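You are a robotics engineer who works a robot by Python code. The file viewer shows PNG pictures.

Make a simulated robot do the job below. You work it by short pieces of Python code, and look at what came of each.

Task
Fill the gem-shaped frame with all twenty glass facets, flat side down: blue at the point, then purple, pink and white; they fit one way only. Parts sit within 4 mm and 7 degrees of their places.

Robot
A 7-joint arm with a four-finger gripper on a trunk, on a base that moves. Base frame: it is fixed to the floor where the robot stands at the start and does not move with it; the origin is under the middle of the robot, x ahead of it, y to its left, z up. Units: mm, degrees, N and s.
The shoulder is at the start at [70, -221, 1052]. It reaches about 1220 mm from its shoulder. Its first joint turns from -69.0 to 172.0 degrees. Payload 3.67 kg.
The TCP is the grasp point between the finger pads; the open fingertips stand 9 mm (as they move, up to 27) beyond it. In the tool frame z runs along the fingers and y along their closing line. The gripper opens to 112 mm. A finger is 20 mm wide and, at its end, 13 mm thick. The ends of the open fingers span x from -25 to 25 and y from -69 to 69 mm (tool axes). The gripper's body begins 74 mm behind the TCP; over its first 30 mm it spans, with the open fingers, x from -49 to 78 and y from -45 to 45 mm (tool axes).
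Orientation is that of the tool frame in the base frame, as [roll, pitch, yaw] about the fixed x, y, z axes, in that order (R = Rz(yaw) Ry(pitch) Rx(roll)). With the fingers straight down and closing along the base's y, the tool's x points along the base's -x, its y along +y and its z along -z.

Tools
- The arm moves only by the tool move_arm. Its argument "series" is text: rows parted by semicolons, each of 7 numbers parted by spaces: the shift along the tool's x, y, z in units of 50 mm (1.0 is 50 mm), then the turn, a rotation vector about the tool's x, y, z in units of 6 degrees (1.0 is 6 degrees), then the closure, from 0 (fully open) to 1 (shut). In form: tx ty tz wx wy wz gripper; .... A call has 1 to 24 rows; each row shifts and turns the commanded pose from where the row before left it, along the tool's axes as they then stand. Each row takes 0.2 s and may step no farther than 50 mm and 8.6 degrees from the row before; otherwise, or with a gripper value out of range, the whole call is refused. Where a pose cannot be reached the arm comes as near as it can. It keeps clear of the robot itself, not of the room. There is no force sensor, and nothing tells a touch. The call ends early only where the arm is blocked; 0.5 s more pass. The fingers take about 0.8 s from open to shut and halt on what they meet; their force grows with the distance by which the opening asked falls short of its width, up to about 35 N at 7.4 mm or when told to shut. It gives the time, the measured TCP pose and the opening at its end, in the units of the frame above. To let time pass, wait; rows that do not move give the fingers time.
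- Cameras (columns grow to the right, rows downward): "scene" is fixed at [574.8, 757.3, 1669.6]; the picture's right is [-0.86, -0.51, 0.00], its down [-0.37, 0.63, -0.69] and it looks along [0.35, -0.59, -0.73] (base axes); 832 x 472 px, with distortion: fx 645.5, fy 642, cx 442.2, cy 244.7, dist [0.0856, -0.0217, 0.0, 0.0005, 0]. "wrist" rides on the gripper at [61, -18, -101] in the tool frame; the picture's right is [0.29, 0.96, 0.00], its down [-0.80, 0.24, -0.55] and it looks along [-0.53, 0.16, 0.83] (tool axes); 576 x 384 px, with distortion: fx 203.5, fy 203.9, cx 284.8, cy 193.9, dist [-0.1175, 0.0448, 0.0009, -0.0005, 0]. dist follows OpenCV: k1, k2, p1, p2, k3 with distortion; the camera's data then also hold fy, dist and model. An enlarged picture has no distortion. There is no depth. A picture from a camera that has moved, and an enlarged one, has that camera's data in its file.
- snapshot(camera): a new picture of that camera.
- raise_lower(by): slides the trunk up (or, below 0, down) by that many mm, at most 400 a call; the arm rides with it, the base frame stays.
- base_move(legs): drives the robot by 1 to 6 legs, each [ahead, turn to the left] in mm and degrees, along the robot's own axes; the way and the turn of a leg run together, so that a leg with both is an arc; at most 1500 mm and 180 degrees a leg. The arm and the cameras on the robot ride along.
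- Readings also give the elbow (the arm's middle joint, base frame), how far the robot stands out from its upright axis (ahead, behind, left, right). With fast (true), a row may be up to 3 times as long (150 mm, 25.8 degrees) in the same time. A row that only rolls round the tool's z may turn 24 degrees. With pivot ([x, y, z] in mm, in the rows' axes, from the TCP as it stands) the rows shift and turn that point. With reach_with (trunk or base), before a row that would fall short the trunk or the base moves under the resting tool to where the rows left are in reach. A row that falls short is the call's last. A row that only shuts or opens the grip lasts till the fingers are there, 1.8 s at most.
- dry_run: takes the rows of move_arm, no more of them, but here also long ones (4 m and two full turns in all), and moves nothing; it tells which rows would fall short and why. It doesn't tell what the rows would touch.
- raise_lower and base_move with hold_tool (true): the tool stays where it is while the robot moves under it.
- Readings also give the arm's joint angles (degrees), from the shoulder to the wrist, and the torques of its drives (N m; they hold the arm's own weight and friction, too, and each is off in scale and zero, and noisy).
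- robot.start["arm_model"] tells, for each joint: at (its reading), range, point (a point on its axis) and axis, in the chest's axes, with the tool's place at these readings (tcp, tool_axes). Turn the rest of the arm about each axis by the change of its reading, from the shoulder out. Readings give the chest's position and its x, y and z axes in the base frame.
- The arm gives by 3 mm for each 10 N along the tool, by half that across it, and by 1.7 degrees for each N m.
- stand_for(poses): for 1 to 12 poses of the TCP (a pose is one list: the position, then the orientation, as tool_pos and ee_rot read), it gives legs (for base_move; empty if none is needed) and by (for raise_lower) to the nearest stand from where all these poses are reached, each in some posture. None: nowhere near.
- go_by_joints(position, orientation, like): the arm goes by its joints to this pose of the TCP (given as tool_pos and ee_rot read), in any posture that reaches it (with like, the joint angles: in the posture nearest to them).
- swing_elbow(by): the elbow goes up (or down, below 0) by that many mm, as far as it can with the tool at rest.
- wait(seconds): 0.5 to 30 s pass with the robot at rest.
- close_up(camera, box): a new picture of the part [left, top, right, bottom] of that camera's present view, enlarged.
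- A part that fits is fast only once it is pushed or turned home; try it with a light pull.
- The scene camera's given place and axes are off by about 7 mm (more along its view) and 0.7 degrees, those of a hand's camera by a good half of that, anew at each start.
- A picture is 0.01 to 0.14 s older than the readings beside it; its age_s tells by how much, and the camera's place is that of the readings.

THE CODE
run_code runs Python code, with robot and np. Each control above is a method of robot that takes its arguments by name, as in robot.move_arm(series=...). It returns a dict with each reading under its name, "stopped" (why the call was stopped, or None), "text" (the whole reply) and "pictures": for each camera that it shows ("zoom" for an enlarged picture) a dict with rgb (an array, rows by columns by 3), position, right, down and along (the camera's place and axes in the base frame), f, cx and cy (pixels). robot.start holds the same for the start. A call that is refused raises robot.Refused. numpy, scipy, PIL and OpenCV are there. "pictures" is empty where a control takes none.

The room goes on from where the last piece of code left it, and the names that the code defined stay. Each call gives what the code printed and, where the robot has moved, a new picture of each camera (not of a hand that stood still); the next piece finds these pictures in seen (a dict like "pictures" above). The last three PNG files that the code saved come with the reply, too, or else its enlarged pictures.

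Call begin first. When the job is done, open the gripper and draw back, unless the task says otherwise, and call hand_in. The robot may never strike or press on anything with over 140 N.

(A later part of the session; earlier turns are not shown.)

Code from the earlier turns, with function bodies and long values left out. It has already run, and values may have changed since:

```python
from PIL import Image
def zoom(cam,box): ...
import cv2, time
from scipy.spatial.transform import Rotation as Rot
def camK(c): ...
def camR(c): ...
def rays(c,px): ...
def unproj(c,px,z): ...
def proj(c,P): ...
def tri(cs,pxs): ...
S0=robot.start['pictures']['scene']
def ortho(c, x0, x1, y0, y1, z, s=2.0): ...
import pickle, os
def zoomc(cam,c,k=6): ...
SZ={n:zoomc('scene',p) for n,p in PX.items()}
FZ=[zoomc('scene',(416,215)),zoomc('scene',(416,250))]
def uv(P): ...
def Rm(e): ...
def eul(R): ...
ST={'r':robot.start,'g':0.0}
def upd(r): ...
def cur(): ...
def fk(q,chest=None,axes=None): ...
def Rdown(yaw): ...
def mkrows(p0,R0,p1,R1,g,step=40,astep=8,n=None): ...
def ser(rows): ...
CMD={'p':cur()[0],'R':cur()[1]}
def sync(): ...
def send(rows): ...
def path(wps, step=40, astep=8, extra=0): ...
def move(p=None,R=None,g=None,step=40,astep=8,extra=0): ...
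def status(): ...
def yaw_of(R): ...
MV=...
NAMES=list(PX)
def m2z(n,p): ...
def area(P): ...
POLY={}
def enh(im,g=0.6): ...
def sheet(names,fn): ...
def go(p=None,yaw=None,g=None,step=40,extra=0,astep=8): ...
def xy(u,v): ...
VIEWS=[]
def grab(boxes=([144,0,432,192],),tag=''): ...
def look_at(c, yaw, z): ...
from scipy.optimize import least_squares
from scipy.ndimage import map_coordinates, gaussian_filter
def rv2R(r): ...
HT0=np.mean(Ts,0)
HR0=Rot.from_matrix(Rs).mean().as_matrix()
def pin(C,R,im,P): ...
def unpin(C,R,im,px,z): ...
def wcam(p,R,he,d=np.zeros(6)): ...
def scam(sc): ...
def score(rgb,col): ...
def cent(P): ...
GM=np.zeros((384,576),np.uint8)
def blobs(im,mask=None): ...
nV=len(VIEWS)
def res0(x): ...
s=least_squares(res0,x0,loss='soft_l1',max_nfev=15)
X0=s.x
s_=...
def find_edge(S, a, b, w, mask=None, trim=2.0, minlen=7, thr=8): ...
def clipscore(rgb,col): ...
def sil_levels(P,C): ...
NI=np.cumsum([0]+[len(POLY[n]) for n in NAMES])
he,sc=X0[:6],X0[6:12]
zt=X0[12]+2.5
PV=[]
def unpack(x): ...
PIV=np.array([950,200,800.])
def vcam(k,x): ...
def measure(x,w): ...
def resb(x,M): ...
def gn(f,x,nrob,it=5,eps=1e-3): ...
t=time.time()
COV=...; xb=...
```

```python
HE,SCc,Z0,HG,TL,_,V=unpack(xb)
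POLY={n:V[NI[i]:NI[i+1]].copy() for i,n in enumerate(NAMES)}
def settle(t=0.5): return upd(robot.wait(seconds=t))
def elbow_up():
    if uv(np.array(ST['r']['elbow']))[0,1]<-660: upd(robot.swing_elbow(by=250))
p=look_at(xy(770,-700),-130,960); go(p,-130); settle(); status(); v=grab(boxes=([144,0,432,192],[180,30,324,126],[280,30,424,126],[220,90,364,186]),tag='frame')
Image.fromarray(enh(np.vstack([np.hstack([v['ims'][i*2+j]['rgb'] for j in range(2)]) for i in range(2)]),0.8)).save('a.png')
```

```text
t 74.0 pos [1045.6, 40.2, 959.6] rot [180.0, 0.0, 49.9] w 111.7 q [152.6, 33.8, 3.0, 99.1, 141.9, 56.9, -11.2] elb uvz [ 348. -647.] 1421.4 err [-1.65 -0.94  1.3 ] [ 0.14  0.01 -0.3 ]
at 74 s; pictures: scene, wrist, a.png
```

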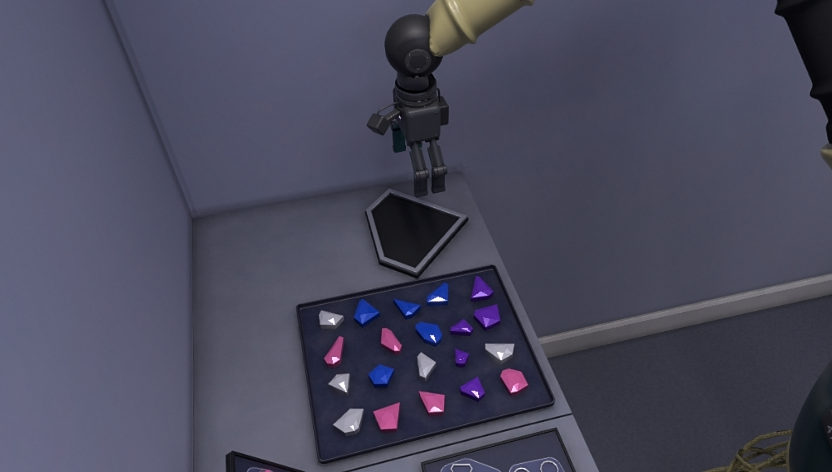

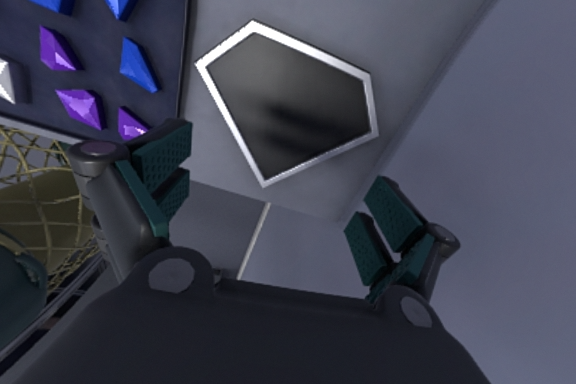

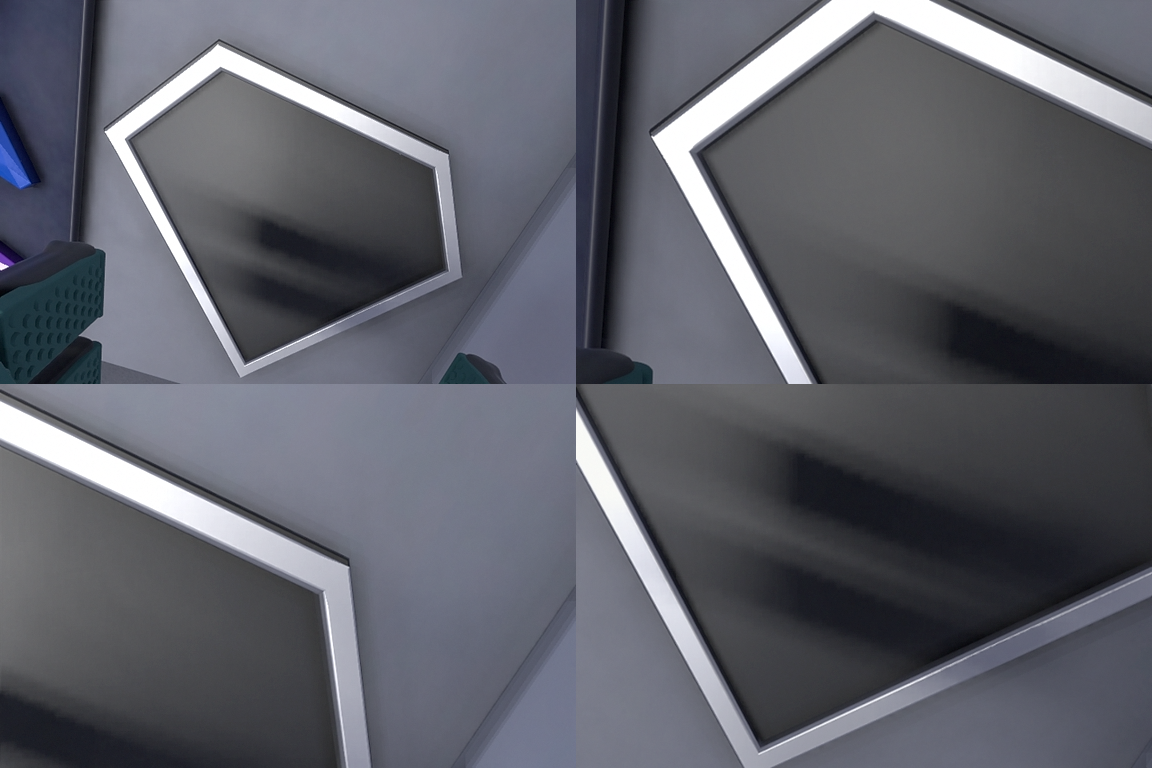

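```python
def tri2(obs):
    A=np.zeros((3,3));b=np.zeros(3)
    for (C,R),im,p in obs:
        v=R@np.r_[(np.array(p,float)-[im['cx'],im['cy']])/im['f'],1]; v/=np.linalg.norm(v); M=np.eye(3)-np.outer(v,v); A+=M;b+=M@C
    X=np.linalg.solve(A,b); return X,[np.round(pin(*c,im,X[None])[0]-p,1) for c,im,p in obs]
def tool_from_view(v):
    c=v['ims'][0]; Rt=camR(c)@HR0.T; pt=c['position']-Rt@HT0
    return 0.5*pt+0.5*v['p'], Rot.from_matrix([Rt,v['R']]).mean().as_matrix()
def vc(v,d=np.zeros(6)): return wcam(*tool_from_view(v),HE,d)
SCAM=scam(SCc); v=VIEWS[15]; c=vc(v); im=v['ims'][0]
so=[(0,(716,238)),(0,(253,74)),(0,(114,203)),(1,(198,291)),(1,(418,371))]; wo=[(241,377),(461,277),(449,154),(219,42),(105,132)]
si=[(0,(682,244)),(0,(258,95)),(0,(143,205)),(1,(221,273)),(1,(409,342))]; wi=[(245,364),(447,272),(436,168),(221,67),(125,139)]
for S_,W_ in((so,wo),(si,wi)):
    for (k,a),b in zip(S_,W_):
        X,e=tri2([(SCAM,FZ[k],a),(c,im,b)]); print(X,uv(X),e)
FI=np.array([unpin(*SCAM,FZ[k],a,818)[0,:2] for k,a in si]); FO=np.array([unpin(*SCAM,FZ[k],a,818)[0,:2] for k,a in so])
print(uv(FI),area(FI),uv(FO)); print(sum(area(P) for P in POLY.values()),sum(np.linalg.norm(P-np.roll(P,1,0),axis=1).sum() for P in POLY.values()))
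for n,P in POLY.items():
    e=np.roll(P,-1,0)-P; L=np.linalg.norm(e,axis=1); a=np.degrees(np.arctan2(e[:,1],e[:,0])); print(n,round(area(P)),np.round(L,1),np.round(180-(a-np.roll(a,1))%360,1))
```

```text
[984.72 -30.76 814.25] [[ 666.83 -725.23]] [array([ 0.4, -0.4]), array([ 0. , -0.2])]
[1153.49  -18.31  815.86] [[ 793.78 -837.12]] [array([ 0.6, -0.1]), array([ 0.2, -0.3])]
[1158.5    54.42  813.77] [[ 849.26 -789.84]] [array([0.2, 0. ]), array([ 0.1, -0.1])]
[1062.54  146.81  813.74] [[ 848.16 -656.63]] [array([-0.6,  0. ]), array([-0.2,  0.4])]
[988.72 139.66 814.33] [[ 791.42 -608.88]] [array([ 1.6, -0.4]), array([ 0.2, -1. ])]
[992.6  -21.95 814.48] [[ 678.64 -724.69]] [array([-0.8,  0.8]), array([-0. ,  0.5])]
[1145.95  -10.94  815.84] [[ 793.78 -826.58]] [array([ 2.1, -0.4]), array([ 0.7, -1. ])]
[1150.36   50.31  813.56] [[ 840.63 -786.89]] [array([-0.6, -0.1]), array([-0.3,  0.3])]
[1059.43  138.18  815.35] [[ 839.82 -660.44]] [array([ 1., -0.]), array([ 0.3, -0.7])]
[996.78 132.4  815.24] [[ 791.86 -619.71]] [array([ 0.5, -0.1]), array([ 0.1, -0.3])]
[[ 679.37 -721.51]
 [ 794.86 -824.18]
 [ 840.97 -782.13]
 [ 840.43 -658.1 ]
 [ 792.5  -617.32]] 19604.68262201216 [[ 668.2  -721.41]
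 [ 794.36 -834.74]
 [ 849.76 -785.38]
 [ 848.45 -652.74]
 [ 792.54 -605.73]]
18091.44346831132 2439.9000785738954
W1 802 [19.9 24.1 21.5 39.3  9.9] [151.4 105.  120.8  74.5  88.2]
B1 1153 [32.7 20.7 35.2 41.2  7.3] [141.4 123.9  94.7  84.2  95.8]
B2 757 [11.8 23.1 48.5 41.3] [104.9 143.3  69.3  42.5]
B3 1004 [11.8 35.3 36.1  7.7 42.7] [137.6  84.6  95.9 120.5 101.4]
U1 1064 [30.8 12.  39.   7.2 49.6] [ 68.3 143.7 102.4 141.1  84.5]
P1 832 [10.5  9.9 12.4 41.   7.3 46.2] [122.6 130.3 133.3 130.2 115.6  88. ]
P2 898 [26.8  7.8 10.6 33.4 10.2  6.7 28.8] [124.7 143.6 107.7 132.3 156.7 139.3  95.8]
B4 1148 [25.4 19.3 11.6  7.7 20.5 28.5 10.   7.2] [149.8 148.1 108.8 153.9 144.6 122.  130.9 121.9]
U2 570 [ 6.6 32.4  8.8 23.3 27.5] [133.   90.1 112.6 115.1  89.3]
U3 1305 [ 9.7 31.8 28.4 33.6 39. ] [124.5 128.5  95.7 113.9  77.4]
W2 629 [33.  32.6 19.  19.7] [ 82.5  64.2  84.6 128.6]
B5 885 [19.6 19.1 27.3 24.6 23.5] [107.5 120.7 110.4  90.6 110.8]
W3 762 [34.   9.6 31.9 30.2  9.7] [139.5 125.6  92.   98.1  84.7]
U4 398 [ 6.5  7.1 18.9 23.1 25.8] [106.2 160.8 116.2  92.3  64.5]
W4 981 [30.8 21.8 20.  44.8 10.6] [127.1 105.4 135.4  77.1  94.9]
W5 1001 [22.  13.4  6.8 30.2 19.5 32.9] [ 82.7 134.1 153.7 136.6  82.2 130.7]
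P3 1094 [22.4 41.7 40.7 31.1] [111.8  96.7  65.4  86.2]
P4 945 [22.1 27.1 40.2 38.9] [110.2  97.4  96.6  55.9]
U5 749 [ 7.5 28.1 13.2 29.  31.9] [109.1 129.3 109.4 115.6  76.6]
P5 1113 [31.9 10.3 20.4 24.1 19.4 10.6 10.1] [132.8 101.3 160.1 103.9 126.2 143.3 132.4]
at 74 s; pictures: none, as the robot has not moved
```

```python
ZF=814.6
def normals(P):
    e=np.roll(P,-1,0)-P; n=np.c_[e[:,1],-e[:,0]]; return n/np.linalg.norm(n,axis=1)[:,None]
def offset(P,d):
    n=normals(P); c=(n*P).sum(1)+d
    return np.array([np.linalg.solve(np.array([n[i-1],n[i]]),[c[i-1],c[i]]) for i in range(len(P))])
def sep(A,B):
    nA=normals(A);nB=normals(B)
    return max(((B@nA.T).min(0)-(A*nA).sum(1)).max(),((A@nB.T).min(0)-(B*nB).sum(1)).max())
def R2(a): a=np.radians(a); return np.array([[np.cos(a),-np.sin(a)],[np.sin(a),np.cos(a)]])
FI=np.array([unpin(*SCAM,FZ[k],a,ZF)[0,:2] for k,a in si]); FO=np.array([unpin(*SCAM,FZ[k],a,ZF)[0,:2] for k,a in so])
print(uv(FI),area(FI))
FN=offset(FI,-1.5)
SH={n:POLY[n]-cent(POLY[n]) for n in NAMES}; PICK={n:np.r_[cent(POLY[n]),0.] for n in NAMES}
SO={n:offset(SH[n],0.35) for n in NAMES}
def put(P,q): return P@R2(q[2]).T+q[:2]
def ang(v): return np.degrees(np.arctan2(v[1],v[0]))
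nF=normals(FN); cF=(nF*FN).sum(1)
def inside(P): return (cF-P@nF.T).min()
def cands(a,b,placed):
    L=np.linalg.norm(b-a); out=[]
    for n in NAMES:
        if n in placed: continue
        P=SO[n]
        for j in range(len(P)):
            p,q=P[j],P[(j+1)%len(P)]; dl=abs(np.linalg.norm(q-p)-L)
            if dl>1.6: continue
            th=ang(a-b)-ang(q-p); t=(a+b)/2-R2(th)@(p+q)/2; pose=np.r_[t,th]; Q=put(P,pose)
            pen=min([inside(Q)]+[sep(Q,X[1]) for X in placed.values()])
            if pen>-2.2: out.append((dl-min(pen,0),n,pose,Q))
    return sorted(out,key=lambda x:x[0])
best={};cnt=[0]
def dfs(placed):
    global best
    cnt[0]+=1
    if len(placed)>len(best): best=dict(placed)
    if len(placed)==20: return True
    if cnt[0]>3000: return False
    opts=None
    for n,(q,P) in placed.items():
        N=normals(P)
        for j in range(len(P)):
            a,b=P[j],P[(j+1)%len(P)]
            if np.linalg.norm(b-a)<15: continue
            m=(a+b)/2+4*N[j]
            if inside(m[None])<0: continue
            if any((((m-X[1])*normals(X[1])).sum(1)<0).all() for k,X in placed.items() if k!=n): continue
            c=cands(a,b,placed)
            if opts is None or len(c)<len(opts): opts=c
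            if not c: return False
    if opts is None: return False
    for _,n,pose,Q in opts:
        if dfs({**placed,n:(pose,Q)}): return True
    return False
t=time.time()
for n,j in(('B1',3),('B3',1)):
    P=SO[n]; th=ang(FN[1]-FN[0])-ang(P[(j+1)%len(P)]-P[j]); pose=np.r_[FN[0]-R2(th)@P[j],th]
    ok=dfs({n:(pose,put(P,pose))}); print(n,ok,len(best),cnt,time.time()-t)
    if ok: break
COL={'B':(60,100,230),'U':(140,60,210),'P':(235,110,170),'W':(215,215,220)}
def topx(P,s=5): q=uv(P); return np.c_[(-600-q[:,1])*s,(860-q[:,0])*s]
def draw(poses,fn=None,extra=None,s=5):
    im=np.full((205*s,250*s,3),30,np.uint8)
    for F in(FI,FO): cv2.polylines(im,[np.int32(topx(F,s)*16)],True,(160,160,160),1,cv2.LINE_AA,4)
    for n,q in poses.items():
        cv2.fillPoly(im,[np.int32(topx(put(SH[n],q),s)*16)],COL[n[0]],cv2.LINE_AA,4); cv2.putText(im,n,tuple(np.int32(topx(q[None,:2],s)[0]-[15,-8])),0,0.8,(0,0,0),2)
    for P in extra or []: cv2.polylines(im,[np.int32(topx(P,s)*16)],True,(0,255,0),1,cv2.LINE_AA,4)
    if fn: Image.fromarray(im).save(fn)
    return im
_=draw({n:x[0] for n,x in best.items()},'a.png')
```

```text
[[ 678.33 -724.85]
 [ 794.27 -827.94]
 [ 840.57 -785.72]
 [ 840.03 -661.19]
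 [ 791.91 -620.25]] 19761.78537445597
B1 False 3 [10] 0.09344816207885742
B3 False 9 [96] 2.3999438285827637
at 74 s; pictures: a.png
```

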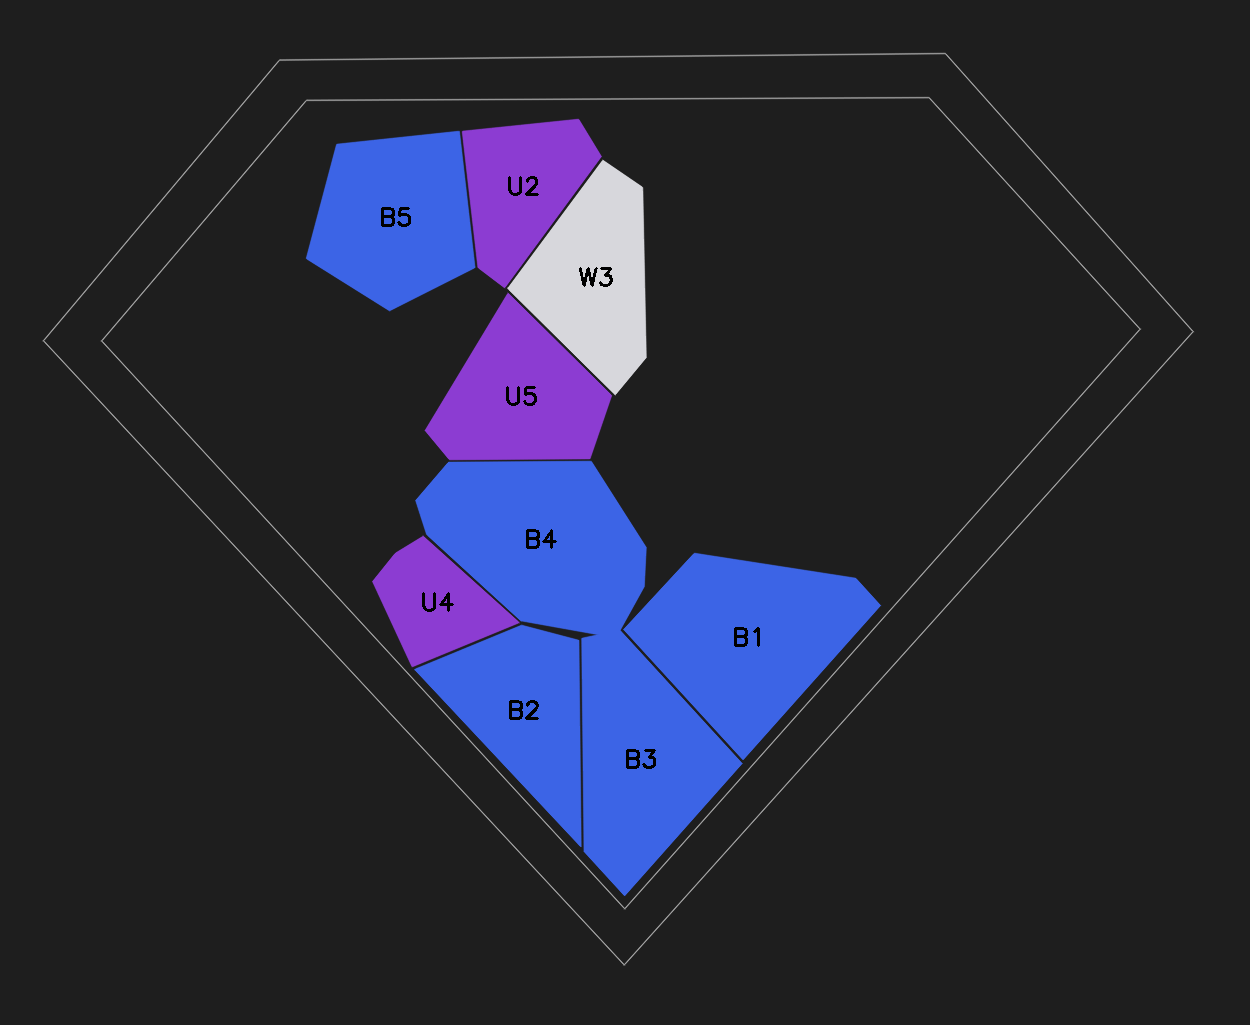

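```python
def matchlen(Q,placed):
    tot=0; Qn=np.roll(Q,-1,0); L=np.linalg.norm(Qn-Q,axis=1)
    A=np.vstack([X[1] for X in placed.values()]); B=np.vstack([np.roll(X[1],-1,0) for X in placed.values()])
    d=np.sqrt((np.linalg.norm(Q[:,None]-B[None],axis=2)**2+np.linalg.norm(Qn[:,None]-A[None],axis=2)**2)/2).min(1)
    df=np.sqrt(((cF-Q@nF.T)**2+(cF-Qn@nF.T)**2)/2).min(1)
    m=np.maximum(np.exp(-(d/1.5)**2),np.exp(-(df/1.8)**2))
    return m.sum()+ (m*L).sum()/40
def open_edges(placed):
    for n,(q,P) in placed.items():
        N=normals(P)
        for j in range(len(P)):
            a,b=P[j],P[(j+1)%len(P)]
            if np.linalg.norm(b-a)<15: continue
            m=(a+b)/2+4*N[j]
            if inside(m[None])<0: continue
            if any((((m-X[1])*normals(X[1])).sum(1)<0).all() for k,X in placed.items() if k!=n): continue
            yield a,b
pl={n:best[n] for n in('B3','B2','B1')}
while len(pl)<20:
    cs=[(matchlen(Q,pl),n,pose,Q) for a,b in open_edges(pl) for _,n,pose,Q in cands(a,b,pl)]
    if not cs: break
    cs.sort(key=lambda x:-x[0]); s_,n,pose,Q=cs[0]; print(n,round(s_,2),[(c[1],round(c[0],2)) for c in cs[1:4]]); pl[n]=(pose,Q)
_=draw({n:x[0] for n,x in pl.items()},'a.png')
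```

```text
B4 3.45 [('P4', np.float64(3.37)), ('P3', np.float64(3.11)), ('B5', np.float64(3.04))]
B5 4.36 [('B5', np.float64(4.15)), ('P4', np.float64(3.37)), ('P3', np.float64(3.11))]
U2 3.3 [('U3', np.float64(3.05)), ('U3', np.float64(3.03)), ('U4', np.float64(2.48))]
U4 3.64 [('U3', np.float64(3.05)), ('U3', np.float64(3.03)), ('W5', np.float64(1.8))]
U3 3.05 [('U3', np.float64(3.03)), ('U5', np.float64(2.79)), ('P2', np.float64(2.28))]
U1 4.56 [('P5', np.float64(3.06)), ('U5', np.float64(2.79)), ('P2', np.float64(2.34))]
P3 4.95 [('P5', np.float64(3.06)), ('U5', np.float64(2.79)), ('U5', np.float64(2.36))]
P1 5.51 [('P5', np.float64(3.06)), ('U5', np.float64(2.79)), ('P2', np.float64(2.34))]
W4 4.54 [('P5', np.float64(4.14)), ('U5', np.float64(2.79)), ('P2', np.float64(2.28))]
P5 5.48 [('P5', np.float64(5.33)), ('W1', np.float64(3.49)), ('U5', np.float64(2.79))]
W1 5.01 [('W1', np.float64(5.0)), ('P2', np.float64(3.08)), ('U5', np.float64(2.79))]
P2 3.08 [('W2', np.float64(2.98)), ('W2', np.float64(2.98)), ('U5', np.float64(2.79))]
W2 4.33 [('U5', np.float64(4.21)), ('W2', np.float64(4.18)), ('U5', np.float64(4.02))]
W3 5.91 [('U5', np.float64(4.21)), ('U5', np.float64(4.02))]
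W5 5.92 [('U5', np.float64(4.21)), ('U5', np.float64(4.02))]
U5 5.38 [('P4', np.float64(5.18)), ('U5', np.float64(5.15))]
P4 5.18 []
at 74 s; pictures: a.png
```

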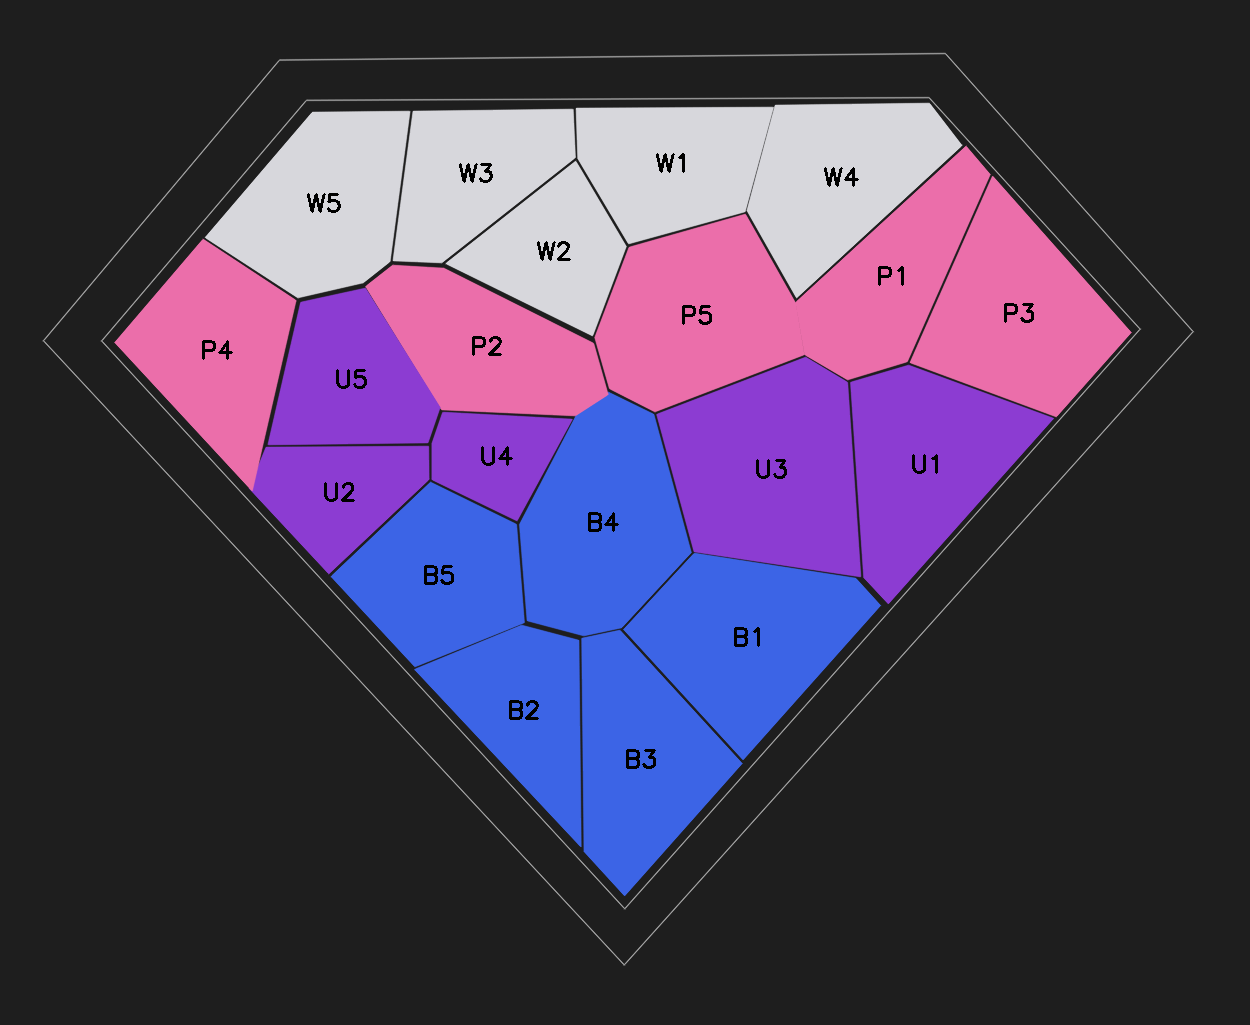

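```python
SOL={n:pl[n][0].copy() for n in NAMES}
# profiles across the rim in several views (rectified at the rim top)
def prof(cam,im,j,F,z,rng=np.arange(-5,13,0.1),fr=(0.2,0.8)):
    a,b=F[j],F[(j+1)%5]; n=normals(F)[j]; s=np.linspace(*fr,40)
    P=a+s[:,None,None]*(b-a)+rng[None,:,None]*n
    px=pin(*cam,im,np.c_[P.reshape(-1,2),np.full(P.size//2,z)]).reshape(P.shape)
    return np.stack([map_coordinates(im['rgb'][...,k].astype(float),[px[...,1],px[...,0]],order=1) for k in range(3)],-1)
rows=[]
for cam,im in[(SCAM,FZ[0]),(SCAM,FZ[1])]+[(vc(VIEWS[15]),VIEWS[15]['ims'][k]) for k in range(4)]+[(vc(VIEWS[k]),VIEWS[k]['ims'][0]) for k in(10,11,12)]:
    row=[]
    for j in range(5):
        a=enh(prof(cam,im,j,FI,ZF)); a=np.repeat(a,2,0); a[:6,50]=(255,0,0); a[:3,::10]=(255,255,0); row.append(a); row.append(np.zeros((80,6,3),np.uint8))
    rows.append(np.hstack(row))
Image.fromarray(cv2.resize(np.vstack(rows),None,fx=1.5,fy=1.5)).save('a.png')
for cam in (SCAM,vc(VIEWS[15])):
    print([round(float(np.degrees(np.arctan2((cam[0][:2]-FI[j])@normals(FI)[j],cam[0][2]-ZF))),1) for j in range(5)])
```

```text
[-43.2, -35.0, 7.0, 37.5, 27.2]
[-25.4, -17.2, -3.8, -8.8, -17.6]
at 74 s; pictures: a.png
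```

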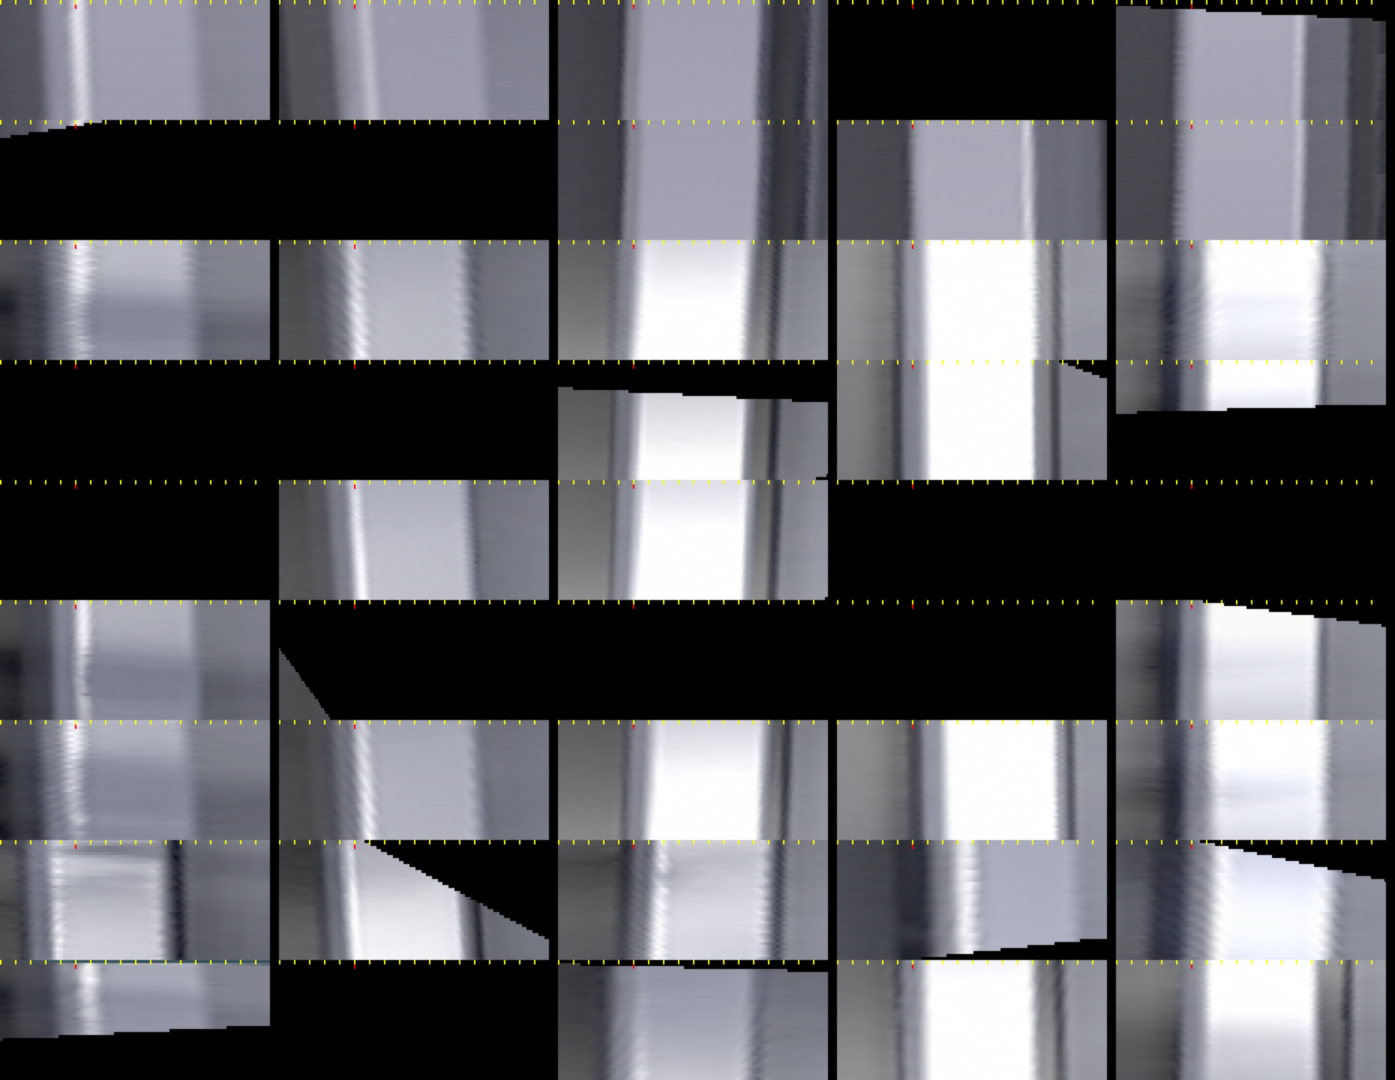

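```python
def crown(P,s=0.5): return ((P+np.roll(P,-1,0))/2-cent(P))*s+cent(P)
def gradmag(rgb):
    a=rgb.astype(np.float32).mean(2); a=gaussian_filter(a,0.8); gy,gx=np.gradient(a); return np.sqrt(np.hypot(gx,gy))
GMs={k:gradmag(VIEWS[k]['ims'][0]['rgb']) for k in range(nV)}; GS={n:gradmag(SZ[n]['rgb']) for n in NAMES}
cams={k:vcam(k,xb) for k in range(nV)}
for n in NAMES:
    P=POLY[n]; bestc=[]
    for s_ in np.arange(0.35,0.7,0.025):
        for hc in np.arange(2,8,0.25):
            T=np.c_[crown(P,s_),np.full(len(P),Z0+HG+hc)]; G=np.c_[P,np.full(len(P),Z0+HG)]
            f=np.linspace(0,0.7,8)[:,None,None]
            pts=np.vstack([(T+(X-T)*f).reshape(-1,3) for X in(np.roll(T,-1,0),G,np.roll(G,-1,0))]); tot=0
            for k in list(range(nV))+[-1]:
                cam,im,g=(cams[k],VIEWS[k]['ims'][0],GMs[k]) if k>=0 else (SCAM,SZ[n],GS[n])
                px=pin(*cam,im,pts)
                if px.min()<0 or px[:,0].max()>g.shape[1] or px[:,1].max()>g.shape[0]: continue
                tot+=map_coordinates(g,[px[:,1],px[:,0]],order=1).mean()
            bestc.append((tot,s_,hc))
    print(n,np.array(max(bestc)),end=' | ')
```

```text
W1 [6.18 0.68 6.  ] | B1 [6.3  0.48 3.  ] | B2 [6.81 0.68 4.25] | B3 [10.87  0.5   3.  ] | U1 [7.49 0.53 3.75] | P1 [10.91  0.58  2.5 ] | P2 [10.15  0.53  3.  ] | B4 [14.05  0.55  2.5 ] | U2 [21.16  0.53  2.25] | U3 [6.92 0.53 2.  ] | W2 [12.74  0.68  7.75] | B5 [13.57  0.55  3.  ] | W3 [13.64  0.68  7.75] | U4 [13.83  0.68  7.25] | W4 [9.87 0.68 7.5 ] | W5 [9.33 0.68 7.75] | P3 [8.96 0.55 2.75] | P4 [8.49 0.68 7.5 ] | U5 [5.01 0.6  2.5 ] | P5 [3.36 0.58 2.75] |
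at 74 s; pictures: none, as the robot has not moved
```

```python
def crop_over(cam,im,P,z0,s_=0.55,hc=3,half=70,sc=3,lines=False):
    T=np.c_[crown(P,s_),np.full(len(P),z0+HG+hc)]; G=np.c_[P,np.full(len(P),z0+HG)]; B=np.c_[P,np.full(len(P),z0)]
    c=pin(*cam,im,G.mean(0)[None])[0]; A=np.array([[sc,0,-sc*(c[0]-half)],[0,sc,-sc*(c[1]-half)]])
    o=enh(cv2.warpAffine(im['rgb'],A,(int(2*half*sc),int(2*half*sc)),flags=cv2.INTER_CUBIC),0.8)
    for X,col in((T,(0,255,0)),(G,(255,255,0)),(B,(255,0,0))):
        for q in pin(*cam,im,X): cv2.circle(o,tuple(np.int32((A@np.r_[q,1])*16)),24,col,-1,cv2.LINE_AA,4)
    return o
tl=[crop_over(cams[k],VIEWS[k]['ims'][0],POLY[n],Z0) for k,n in[(0,'P5'),(4,'B4'),(8,'B5')]]
tl2=[crop_over(SCAM,SZ[n],POLY[n],Z0,half=105,sc=2) for n in('P5','B3','W4')]
Image.fromarray(np.vstack([np.hstack(tl),np.hstack(tl2)])).save('a.png')
```

```text
at 74 s; pictures: a.png
```

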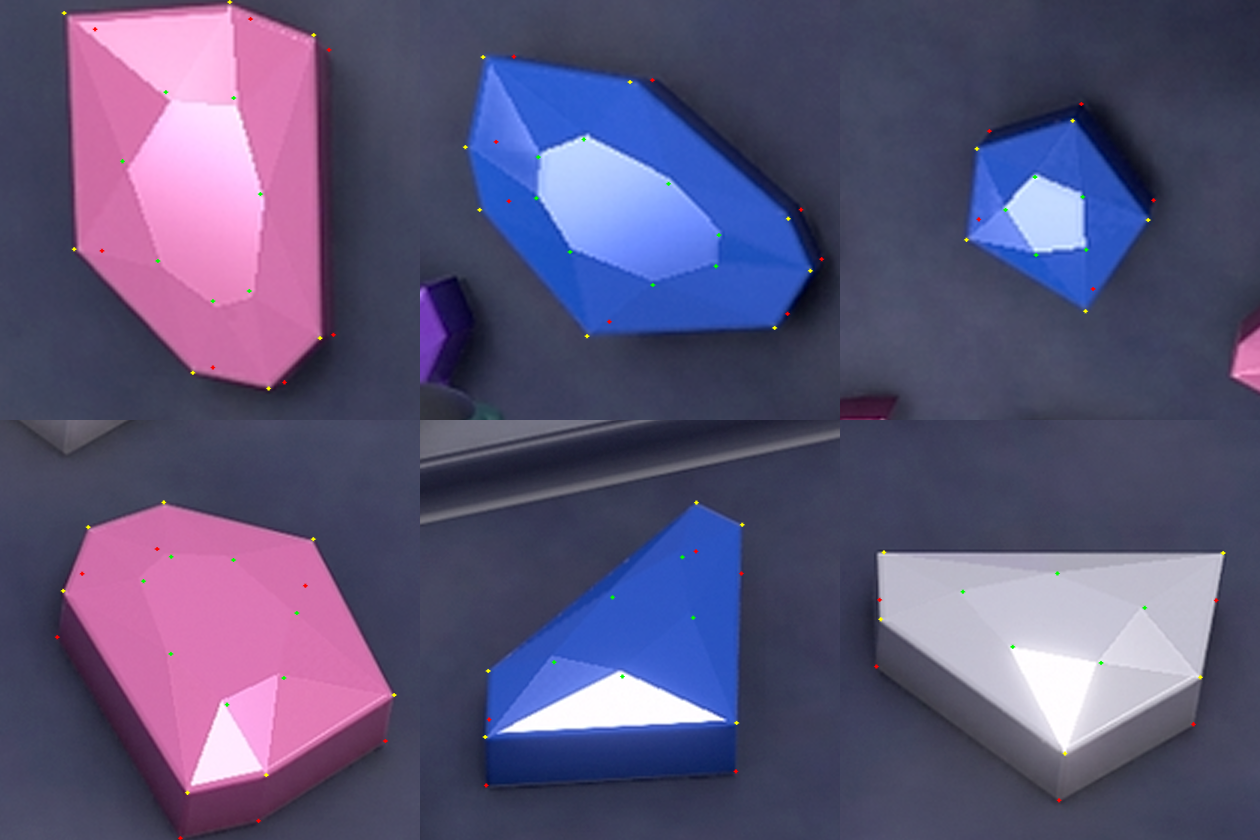

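```python
def fpoly(f):
    x,y,th,W,H1,H2,T=f[:7]; P=np.array([[0,0],[H1,-W],[H1+H2,-T],[H1+H2,T],[H1,W]]); return P@R2(th).T+[x,y]
fo=np.r_[FO[0],45.6,114.5,126.5,55.5,66.5]
fo=least_squares(lambda f:(fpoly(f)-FO).ravel(),fo).x; print(fo)
FV=[(15,k) for k in range(4)]+[(10,0),(11,0),(12,0),(13,0)]; fvs=[15,10,11,12,13]
def fcam(k,x): return SCAM if k<0 else vc(VIEWS[k],x[8+6*fvs.index(k):14+6*fvs.index(k)])
def fmeas(x,w):
    F=fpoly(x); M=[]
    for k,ii in FV+[(-1,0)]:
        im=FZ[ii] if k<0 else VIEWS[k]['ims'][ii]; cam=fcam(k,x); S=im['rgb'].astype(np.float32).mean(2)
        for j in range(5):
            if k<0 and j>2: continue
            for a,b in((0.03,0.33),(0.35,0.65),(0.67,0.97)):
                E=F[j]+np.array([[a],[b]])*(F[(j+1)%5]-F[j]); ab=pin(*cam,im,np.c_[E,[x[7]]*2]); sc=im['f']/np.linalg.norm(np.r_[E[0],x[7]]-cam[0])
                m=find_edge(S,ab[0],ab[1],w*sc,GM if (k>=0 and ii==0) else None,thr=3)
                if m is not None:
                    for q in m[0]: M.append((k,j,(q[0]-im['cx'])/im['f'],(q[1]-im['cy'])/im['f'],im['f']/sc))
    return M
def fres(x,M):
    F=np.c_[fpoly(x),[x[7]]*5]; cams={k:fcam(k,x) for k in fvs+[-1]}; r=[]
    for k,j,a,b,d in M:
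        C,R=cams[k]; l=np.cross((F[j]-C)@R,(F[(j+1)%5]-C)@R); r.append((l[0]*a+l[1]*b+l[2])/np.hypot(l[0],l[1])*d/0.15)
    return np.r_[r,(x[8:].reshape(-1,6)/[.5,.5,.5,.12,.12,.12]).ravel()]
xf=np.r_[fo,ZF,np.zeros(30)]
for w in(2.5,1.5,1.0):
    M=fmeas(xf,w); xf,cv_=gn(lambda x:fres(x,M),xf,len(M),2); print(len(M),xf[:8],np.median(abs(fres(xf,M)[:len(M)]))*0.15)
print(np.sqrt(np.diag(cv_))[:8], xf[8:].reshape(-1,6))
FO=fpoly(xf); ZF=xf[7]
# layout with even joints
pairs=[];bnd=[]
PP={n:put(SH[n],SOL[n]) for n in NAMES}
for a in NAMES:
    A=PP[a]
    for i in range(len(A)):
        p,q=A[i],A[(i+1)%len(A)]; f=False
        for b in NAMES:
            if b==a: continue
            B=PP[b]; d=np.linalg.norm(B-q,axis=1)+np.linalg.norm(np.roll(B,-1,0)-p,axis=1)
            if d.min()<6: f=True; pairs.append((a,i,b,int(d.argmin())))
        if not f:
            d=abs(cF-nF@p)+abs(cF-nF@q); bnd.append((a,i,int(d.argmin()))); assert d.min()<6,(a,i)
print(len(pairs),len(bnd))
def lay(x,out=False):
    Q={n:put(SH[n],x[3*i:3*i+3]) for i,n in enumerate(NAMES)}; g,c=x[60:62]; r=[]; N={n:normals(Q[n]) for n in NAMES}; nO=normals(FO); cO=(nO*FO).sum(1)
    for a,i,b,j in pairs:
        A,B=Q[a],Q[b]; e=B[[j,(j+1)%len(B)]]; r+=list((e-A[i])@N[a][i]-g)
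        t=np.array([-N[a][i][1],N[a][i][0]]); r.append(0.1*(e.mean(0)-A[[i,(i+1)%len(A)]].mean(0))@t)
    for a,i,j in bnd:
        A=Q[a]; r+=list(cO[j]-A[[i,(i+1)%len(A)]]@nO[j]-c)
    return np.array(r)
s=least_squares(lay,np.r_[np.ravel([SOL[n] for n in NAMES]),0.7,10],loss='soft_l1',f_scale=0.15)
print('gap, outer-to-piece',s.x[60:],'rms',np.std(s.fun),abs(s.fun).max())
SOL={n:s.x[3*i:3*i+3].copy() for i,n in enumerate(NAMES)}
FI=offset(FO,-8.7)
_=draw(SOL,'a.png')
```

```text
[984.45 -30.11  46.19 114.97 125.76  55.89  66.59]
162 [984.49 -29.38  46.07 114.45 125.69  55.35  66.24 815.81] 0.056787971781759865
164 [984.51 -29.37  46.09 114.38 125.73  55.28  66.18 815.88] 0.058372123799826356
168 [984.54 -29.31  46.08 114.36 125.66  55.3   66.17 815.91] 0.06050264592895996
[0.17 0.36 0.04 0.2  0.24 0.1  0.12 0.34] [[ 0.68  0.7   0.91  0.09  0.12 -0.07]
 [ 0.45 -0.14 -0.38  0.02  0.09  0.  ]
 [ 0.58 -0.71  0.4  -0.18 -0.08 -0.04]
 [ 0.29  0.93  0.21  0.1   0.01  0.08]
 [ 0.81  0.06  0.18 -0.04 -0.01  0.06]]
Traceback (most recent call last):
  File "code27", line 42, in <module>
    d=abs(cF-nF@p)+abs(cF-nF@q); bnd.append((a,i,int(d.argmin()))); assert d.min()<6,(a,i)
                                                                           ^^^^^^^^^
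AssertionError: ('U2', 2)
at 74 s; pictures: none, as the robot has not moved
```

```python
P=POLY['P4']; Q=put(SH['P4'],SOL['P4']); u2=put(SH['U2'],SOL['U2'])
print(uv(Q),uv(u2))
L=np.linalg.norm(np.roll(P,-1,0)-P,axis=1); print(L)
tgt=u2[2] if np.linalg.norm(u2[2]-SOL['P4'][:2])<np.linalg.norm(u2[3]-SOL['P4'][:2]) else u2[3]
ds=[abs((tgt-Q[j])@normals(Q)[j]) for j in range(4)]; j=int(np.argmin(ds)); f=(tgt-Q[j])@(Q[(j+1)%4]-Q[j])/L[j]**2; print(j,f,ds)
newv=P[j]+f*(P[(j+1)%4]-P[j])+0.5*normals(P)[j]
POLY['P4']=np.insert(P,j+1,newv,0)
NI=np.cumsum([0]+[len(POLY[n]) for n in NAMES])
xb=np.r_[xb[:16+6*nV],np.vstack([POLY[n] for n in NAMES]).ravel()]
for w in (3,2.5):
    M=measure(xb,w); xb,COV=gn(lambda x:resb(x,M),xb,len(M),2); r=resb(xb,M)[:len(M)]*0.4
    print(len(M),np.median(abs(r)),xb[:16])
HE,SCc,Z0,HG,TL,_,V=unpack(xb); SCAM=scam(SCc)
POLY={n:V[NI[i]:NI[i+1]].copy() for i,n in enumerate(NAMES)}
SH={n:POLY[n]-cent(POLY[n]) for n in NAMES}; PICK={n:np.r_[cent(POLY[n]),0.] for n in NAMES}
P=POLY['P4']; e=np.roll(P,-1,0)-P; a=np.degrees(np.arctan2(e[:,1],e[:,0])); print(np.linalg.norm(e,axis=1),180-(a-np.roll(a,1))%360)
pairs=[];bnd=[]
PP={n:put(SH[n],SOL[n]) for n in NAMES}
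for a in NAMES:
    A=PP[a]
    for i in range(len(A)):
        p,q=A[i],A[(i+1)%len(A)]; f=False
        for b in NAMES:
            if b==a: continue
            B=PP[b]; d=np.linalg.norm(B-q,axis=1)+np.linalg.norm(np.roll(B,-1,0)-p,axis=1)
            if d.min()<6: f=True; pairs.append((a,i,b,int(d.argmin())))
        if not f:
            d=abs(cF-nF@p)+abs(cF-nF@q); bnd.append((a,i,int(d.argmin()))); assert d.min()<6,(a,i)
print(len(pairs),len(bnd))
def lay(x,out=False):
    Q={n:put(SH[n],x[3*i:3*i+3]) for i,n in enumerate(NAMES)}; g,c=x[60:62]; r=[]; N={n:normals(Q[n]) for n in NAMES}; nO=normals(FO); cO=(nO*FO).sum(1)
    for a,i,b,j in pairs:
        A,B=Q[a],Q[b]; e=B[[j,(j+1)%len(B)]]; r+=list((e-A[i])@N[a][i]-g)
        t=np.array([-N[a][i][1],N[a][i][0]]); r.append(0.1*(e.mean(0)-A[[i,(i+1)%len(A)]].mean(0))@t)
    for a,i,j in bnd:
        A=Q[a]; r+=list(cO[j]-A[[i,(i+1)%len(A)]]@nO[j]-c)
    return np.array(r)
s=least_squares(lay,np.r_[np.ravel([SOL[n] for n in NAMES]),0.7,10],loss='soft_l1',f_scale=0.15)
print('gap, outer-to-piece',s.x[60:],'rms',np.std(s.fun),abs(s.fun).max())
SOL={n:s.x[3*i:3*i+3].copy() for i,n in enumerate(NAMES)}
FI=offset(FO,-8.7)
_=draw(SOL,'a.png')
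```

```text
[[ 800.03 -659.05]
 [ 812.13 -640.53]
 [ 791.57 -622.94]
 [ 762.09 -650.31]] [[ 764.26 -685.64]
 [ 770.82 -685.59]
 [ 770.57 -653.14]
 [ 762.46 -649.84]
 [ 745.34 -665.67]]
[22.13 27.05 40.23 38.92]
3 0.22858428867409783 [np.float64(27.886800785630367), np.float64(36.60447925165054), np.float64(7.842066249834644), np.float64(0.85261206100489)]
994 0.1434433141612011 [  4.02   1.24  -0.03  -0.32  -0.27   0.05   1.94  -4.8   -1.3   -0.13   0.17   0.09 807.51  10.99  -0.    -0.09]
992 0.14395886044564682 [  4.03   1.2   -0.07  -0.33  -0.27   0.05   2.    -4.52  -1.39  -0.14   0.17   0.08 807.55  10.98  -0.01  -0.09]
[22.05 27.05 38.72  9.59 28.64] [110.55  97.37  96.62  63.96 171.5 ]
88 18
gap, outer-to-piece [0.86 9.27] rms 0.12260430116068306 0.711547020838097
at 74 s; pictures: a.png
```

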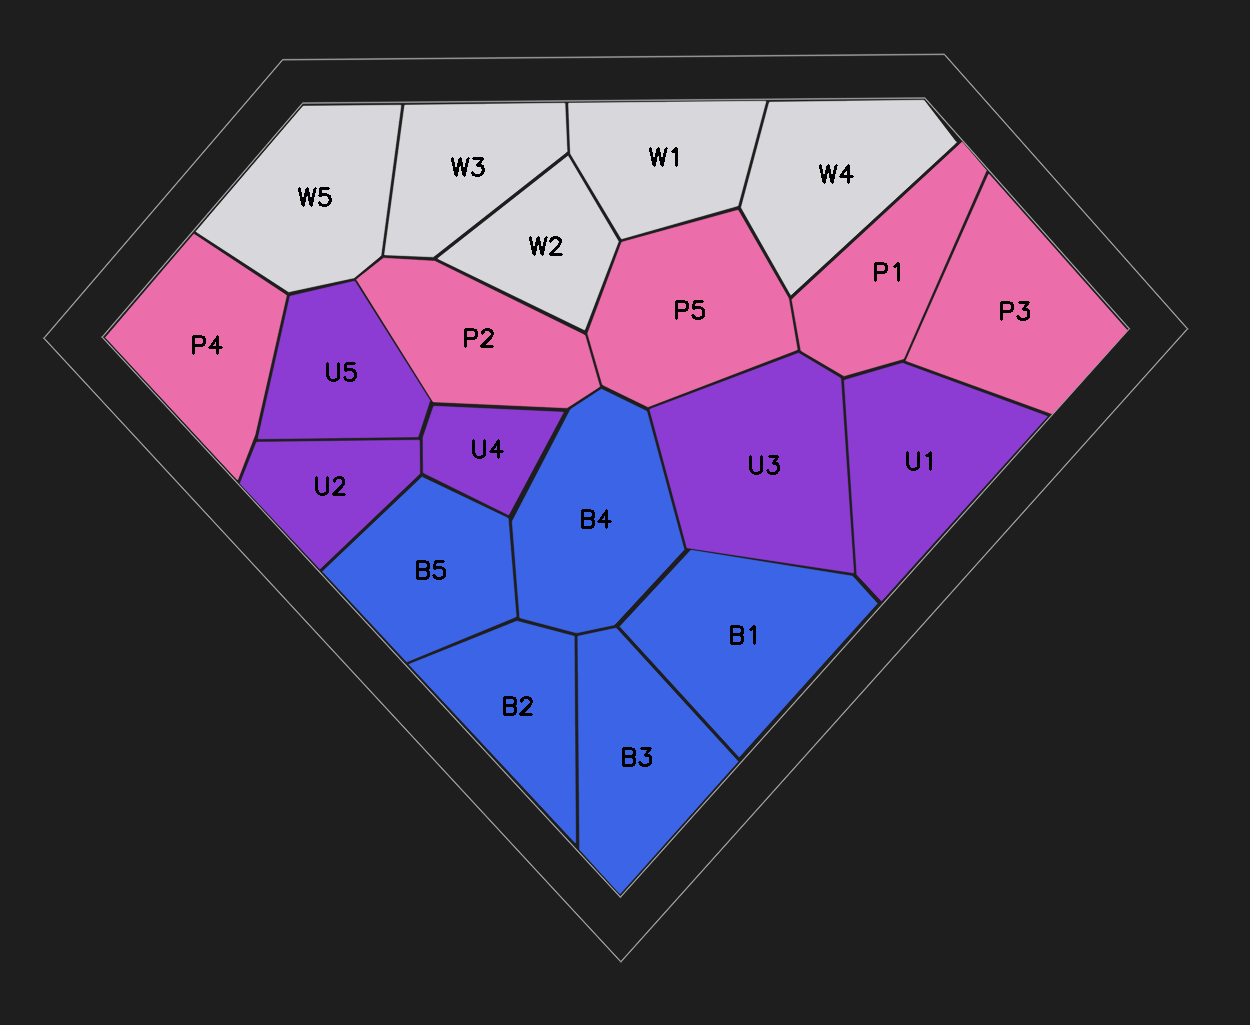

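```python
pickle.dump(dict(SH=SH,PICK=PICK,SOL=SOL,FO=FO,HE=HE,SCc=SCc,Z0=Z0,ZF=ZF,HT0=HT0,HR0=HR0),open('model.pkl','wb'))
go([900,250,950],-232,0.73); settle(); status()
Rt=Rdown(-232)@rv2R([0,-45,0]); print(Rt[:,2])
move([880,290,950],Rt); settle(); status()
c=proj(S0,cur()[0]+cur()[1]@[0,0,10])[0]
zs=zoomc('scene',c,6); zw=zoomc('wrist',(285,165),4)
```

```text
t 77.5 pos [902.6, 249.1, 947.7] rot [179.8, -0.4, -52.1] w 30.5 q [148.3, 22.3, 20.1, 109.4, 141.6, 51.9, 114.9] elb uvz [ 427. -564.] 1446.1 err [ 1.9 -0.4 -1.1] [-0.5  -0.01 -0.3 ]
[-0.44  0.56 -0.71]
t 79.8 pos [881.2, 287.3, 950.1] rot [-180.0, 44.9, -52.2] w 30.5 q [124.5, 53.2, 50.6, 106.2, 151.4, 54.5, 105.3] elb uvz [ 373. -769.] 1221.2 err [ 0.8 -2.4  0.5] [-0.16 -0.12 -0.2 ]
at 80 s; pictures: scene, wrist, 128_zoom.png, 129_zoom.png
```

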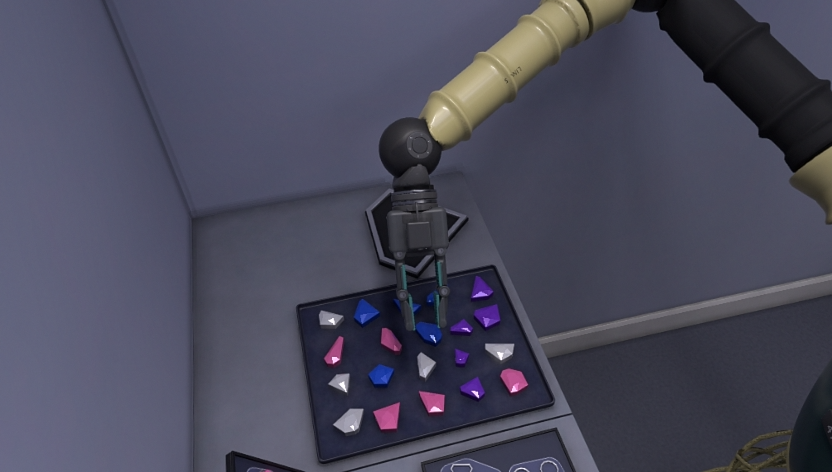

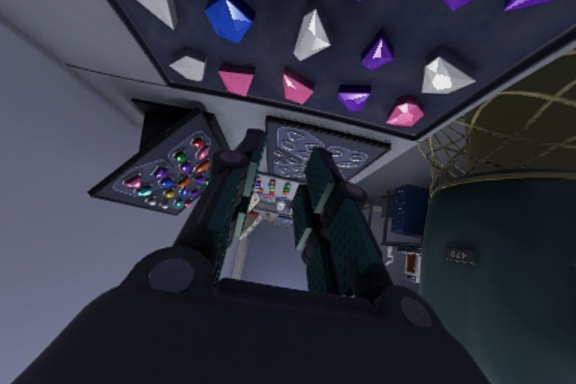

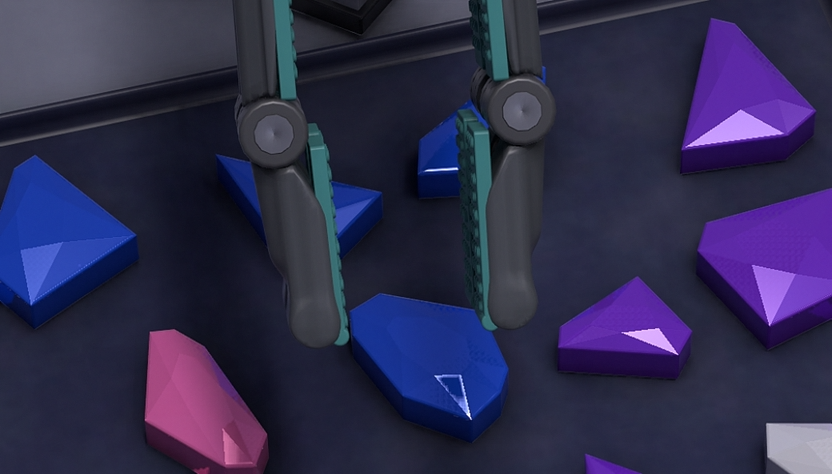

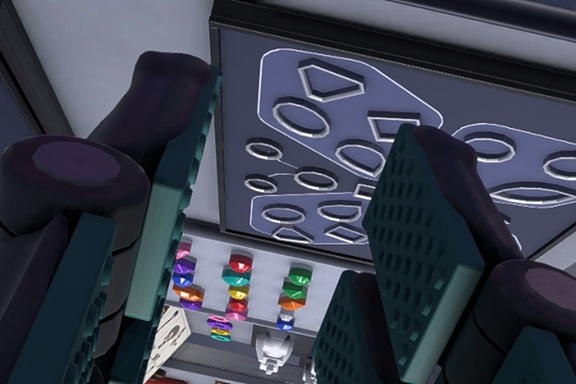

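```python
TC=wcam(np.zeros(3),np.eye(3),HE); print(TC[0])
def rayhit(cam,im,p,ax,val):
    v=cam[1]@np.r_[(np.array(p,float)-[im['cx'],im['cy']])/im['f'],1]; return cam[0]+v*(val-cam[0][ax])/v[ax]
for p,x_,y_ in[((221,70),25,-15.2),((402,126),25,15.2),((363,226),5,15.2),((343,271),-5,15.2)]:
    print(rayhit(TC,zw,p,0,x_),rayhit(TC,zw,p,1,y_))
p,R=cur(); camT=(R.T@(SCAM[0]-p),R.T@SCAM[1])
for q in[(346,343),(485,328),(315,348),(512,328),(272,133),(521,110),(322,128),(478,130)]: print(rayhit(camT,zs,q,0,-25))
move([900,250,950],Rdown(-232)); elbow_up(); status()
print('table edge',uv(unpin(*SCAM,zoom('scene',[380,140,520,220]),[(0,273),(484,191),(612,473)],803.5)))
```

```text
[  65.22  -17.12 -101.57]
[ 25.   -15.47  24.47] [ 18.52 -15.2   44.78]
[25.   15.33 22.99] [25.16 15.2  22.51]
[ 5.   15.81 24.38] [ 6.12 15.2  22.04]
[-5.   15.45 24.42] [-4.47 15.2  23.46]
[-25.   -15.55  26.34]
[-25.    16.34  26.04]
[-25.   -22.67  26.78]
[-25.    22.5   26.65]
[-25.   -28.19 -22.99]
[-25.    28.76 -22.92]
[-25.   -16.8  -23.06]
[-25.    18.57 -19.28]
t 81.5 pos [900.0, 248.2, 949.1] rot [-179.9, 0.1, -52.2] w 30.5 q [141.3, 34.9, 34.4, 109.7, 125.5, 62.3, 127.0] elb uvz [ 413. -656.] 1376.0 err [ 0.  -1.8 -0.9] [ 0.14 -0.02 -0.2 ]
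table edge [[ 809.57 -862.28]
 [ 637.89 -862.03]
 [ 636.57 -716.54]]
at 81 s; pictures: scene, wrist, 132_zoom.png
```

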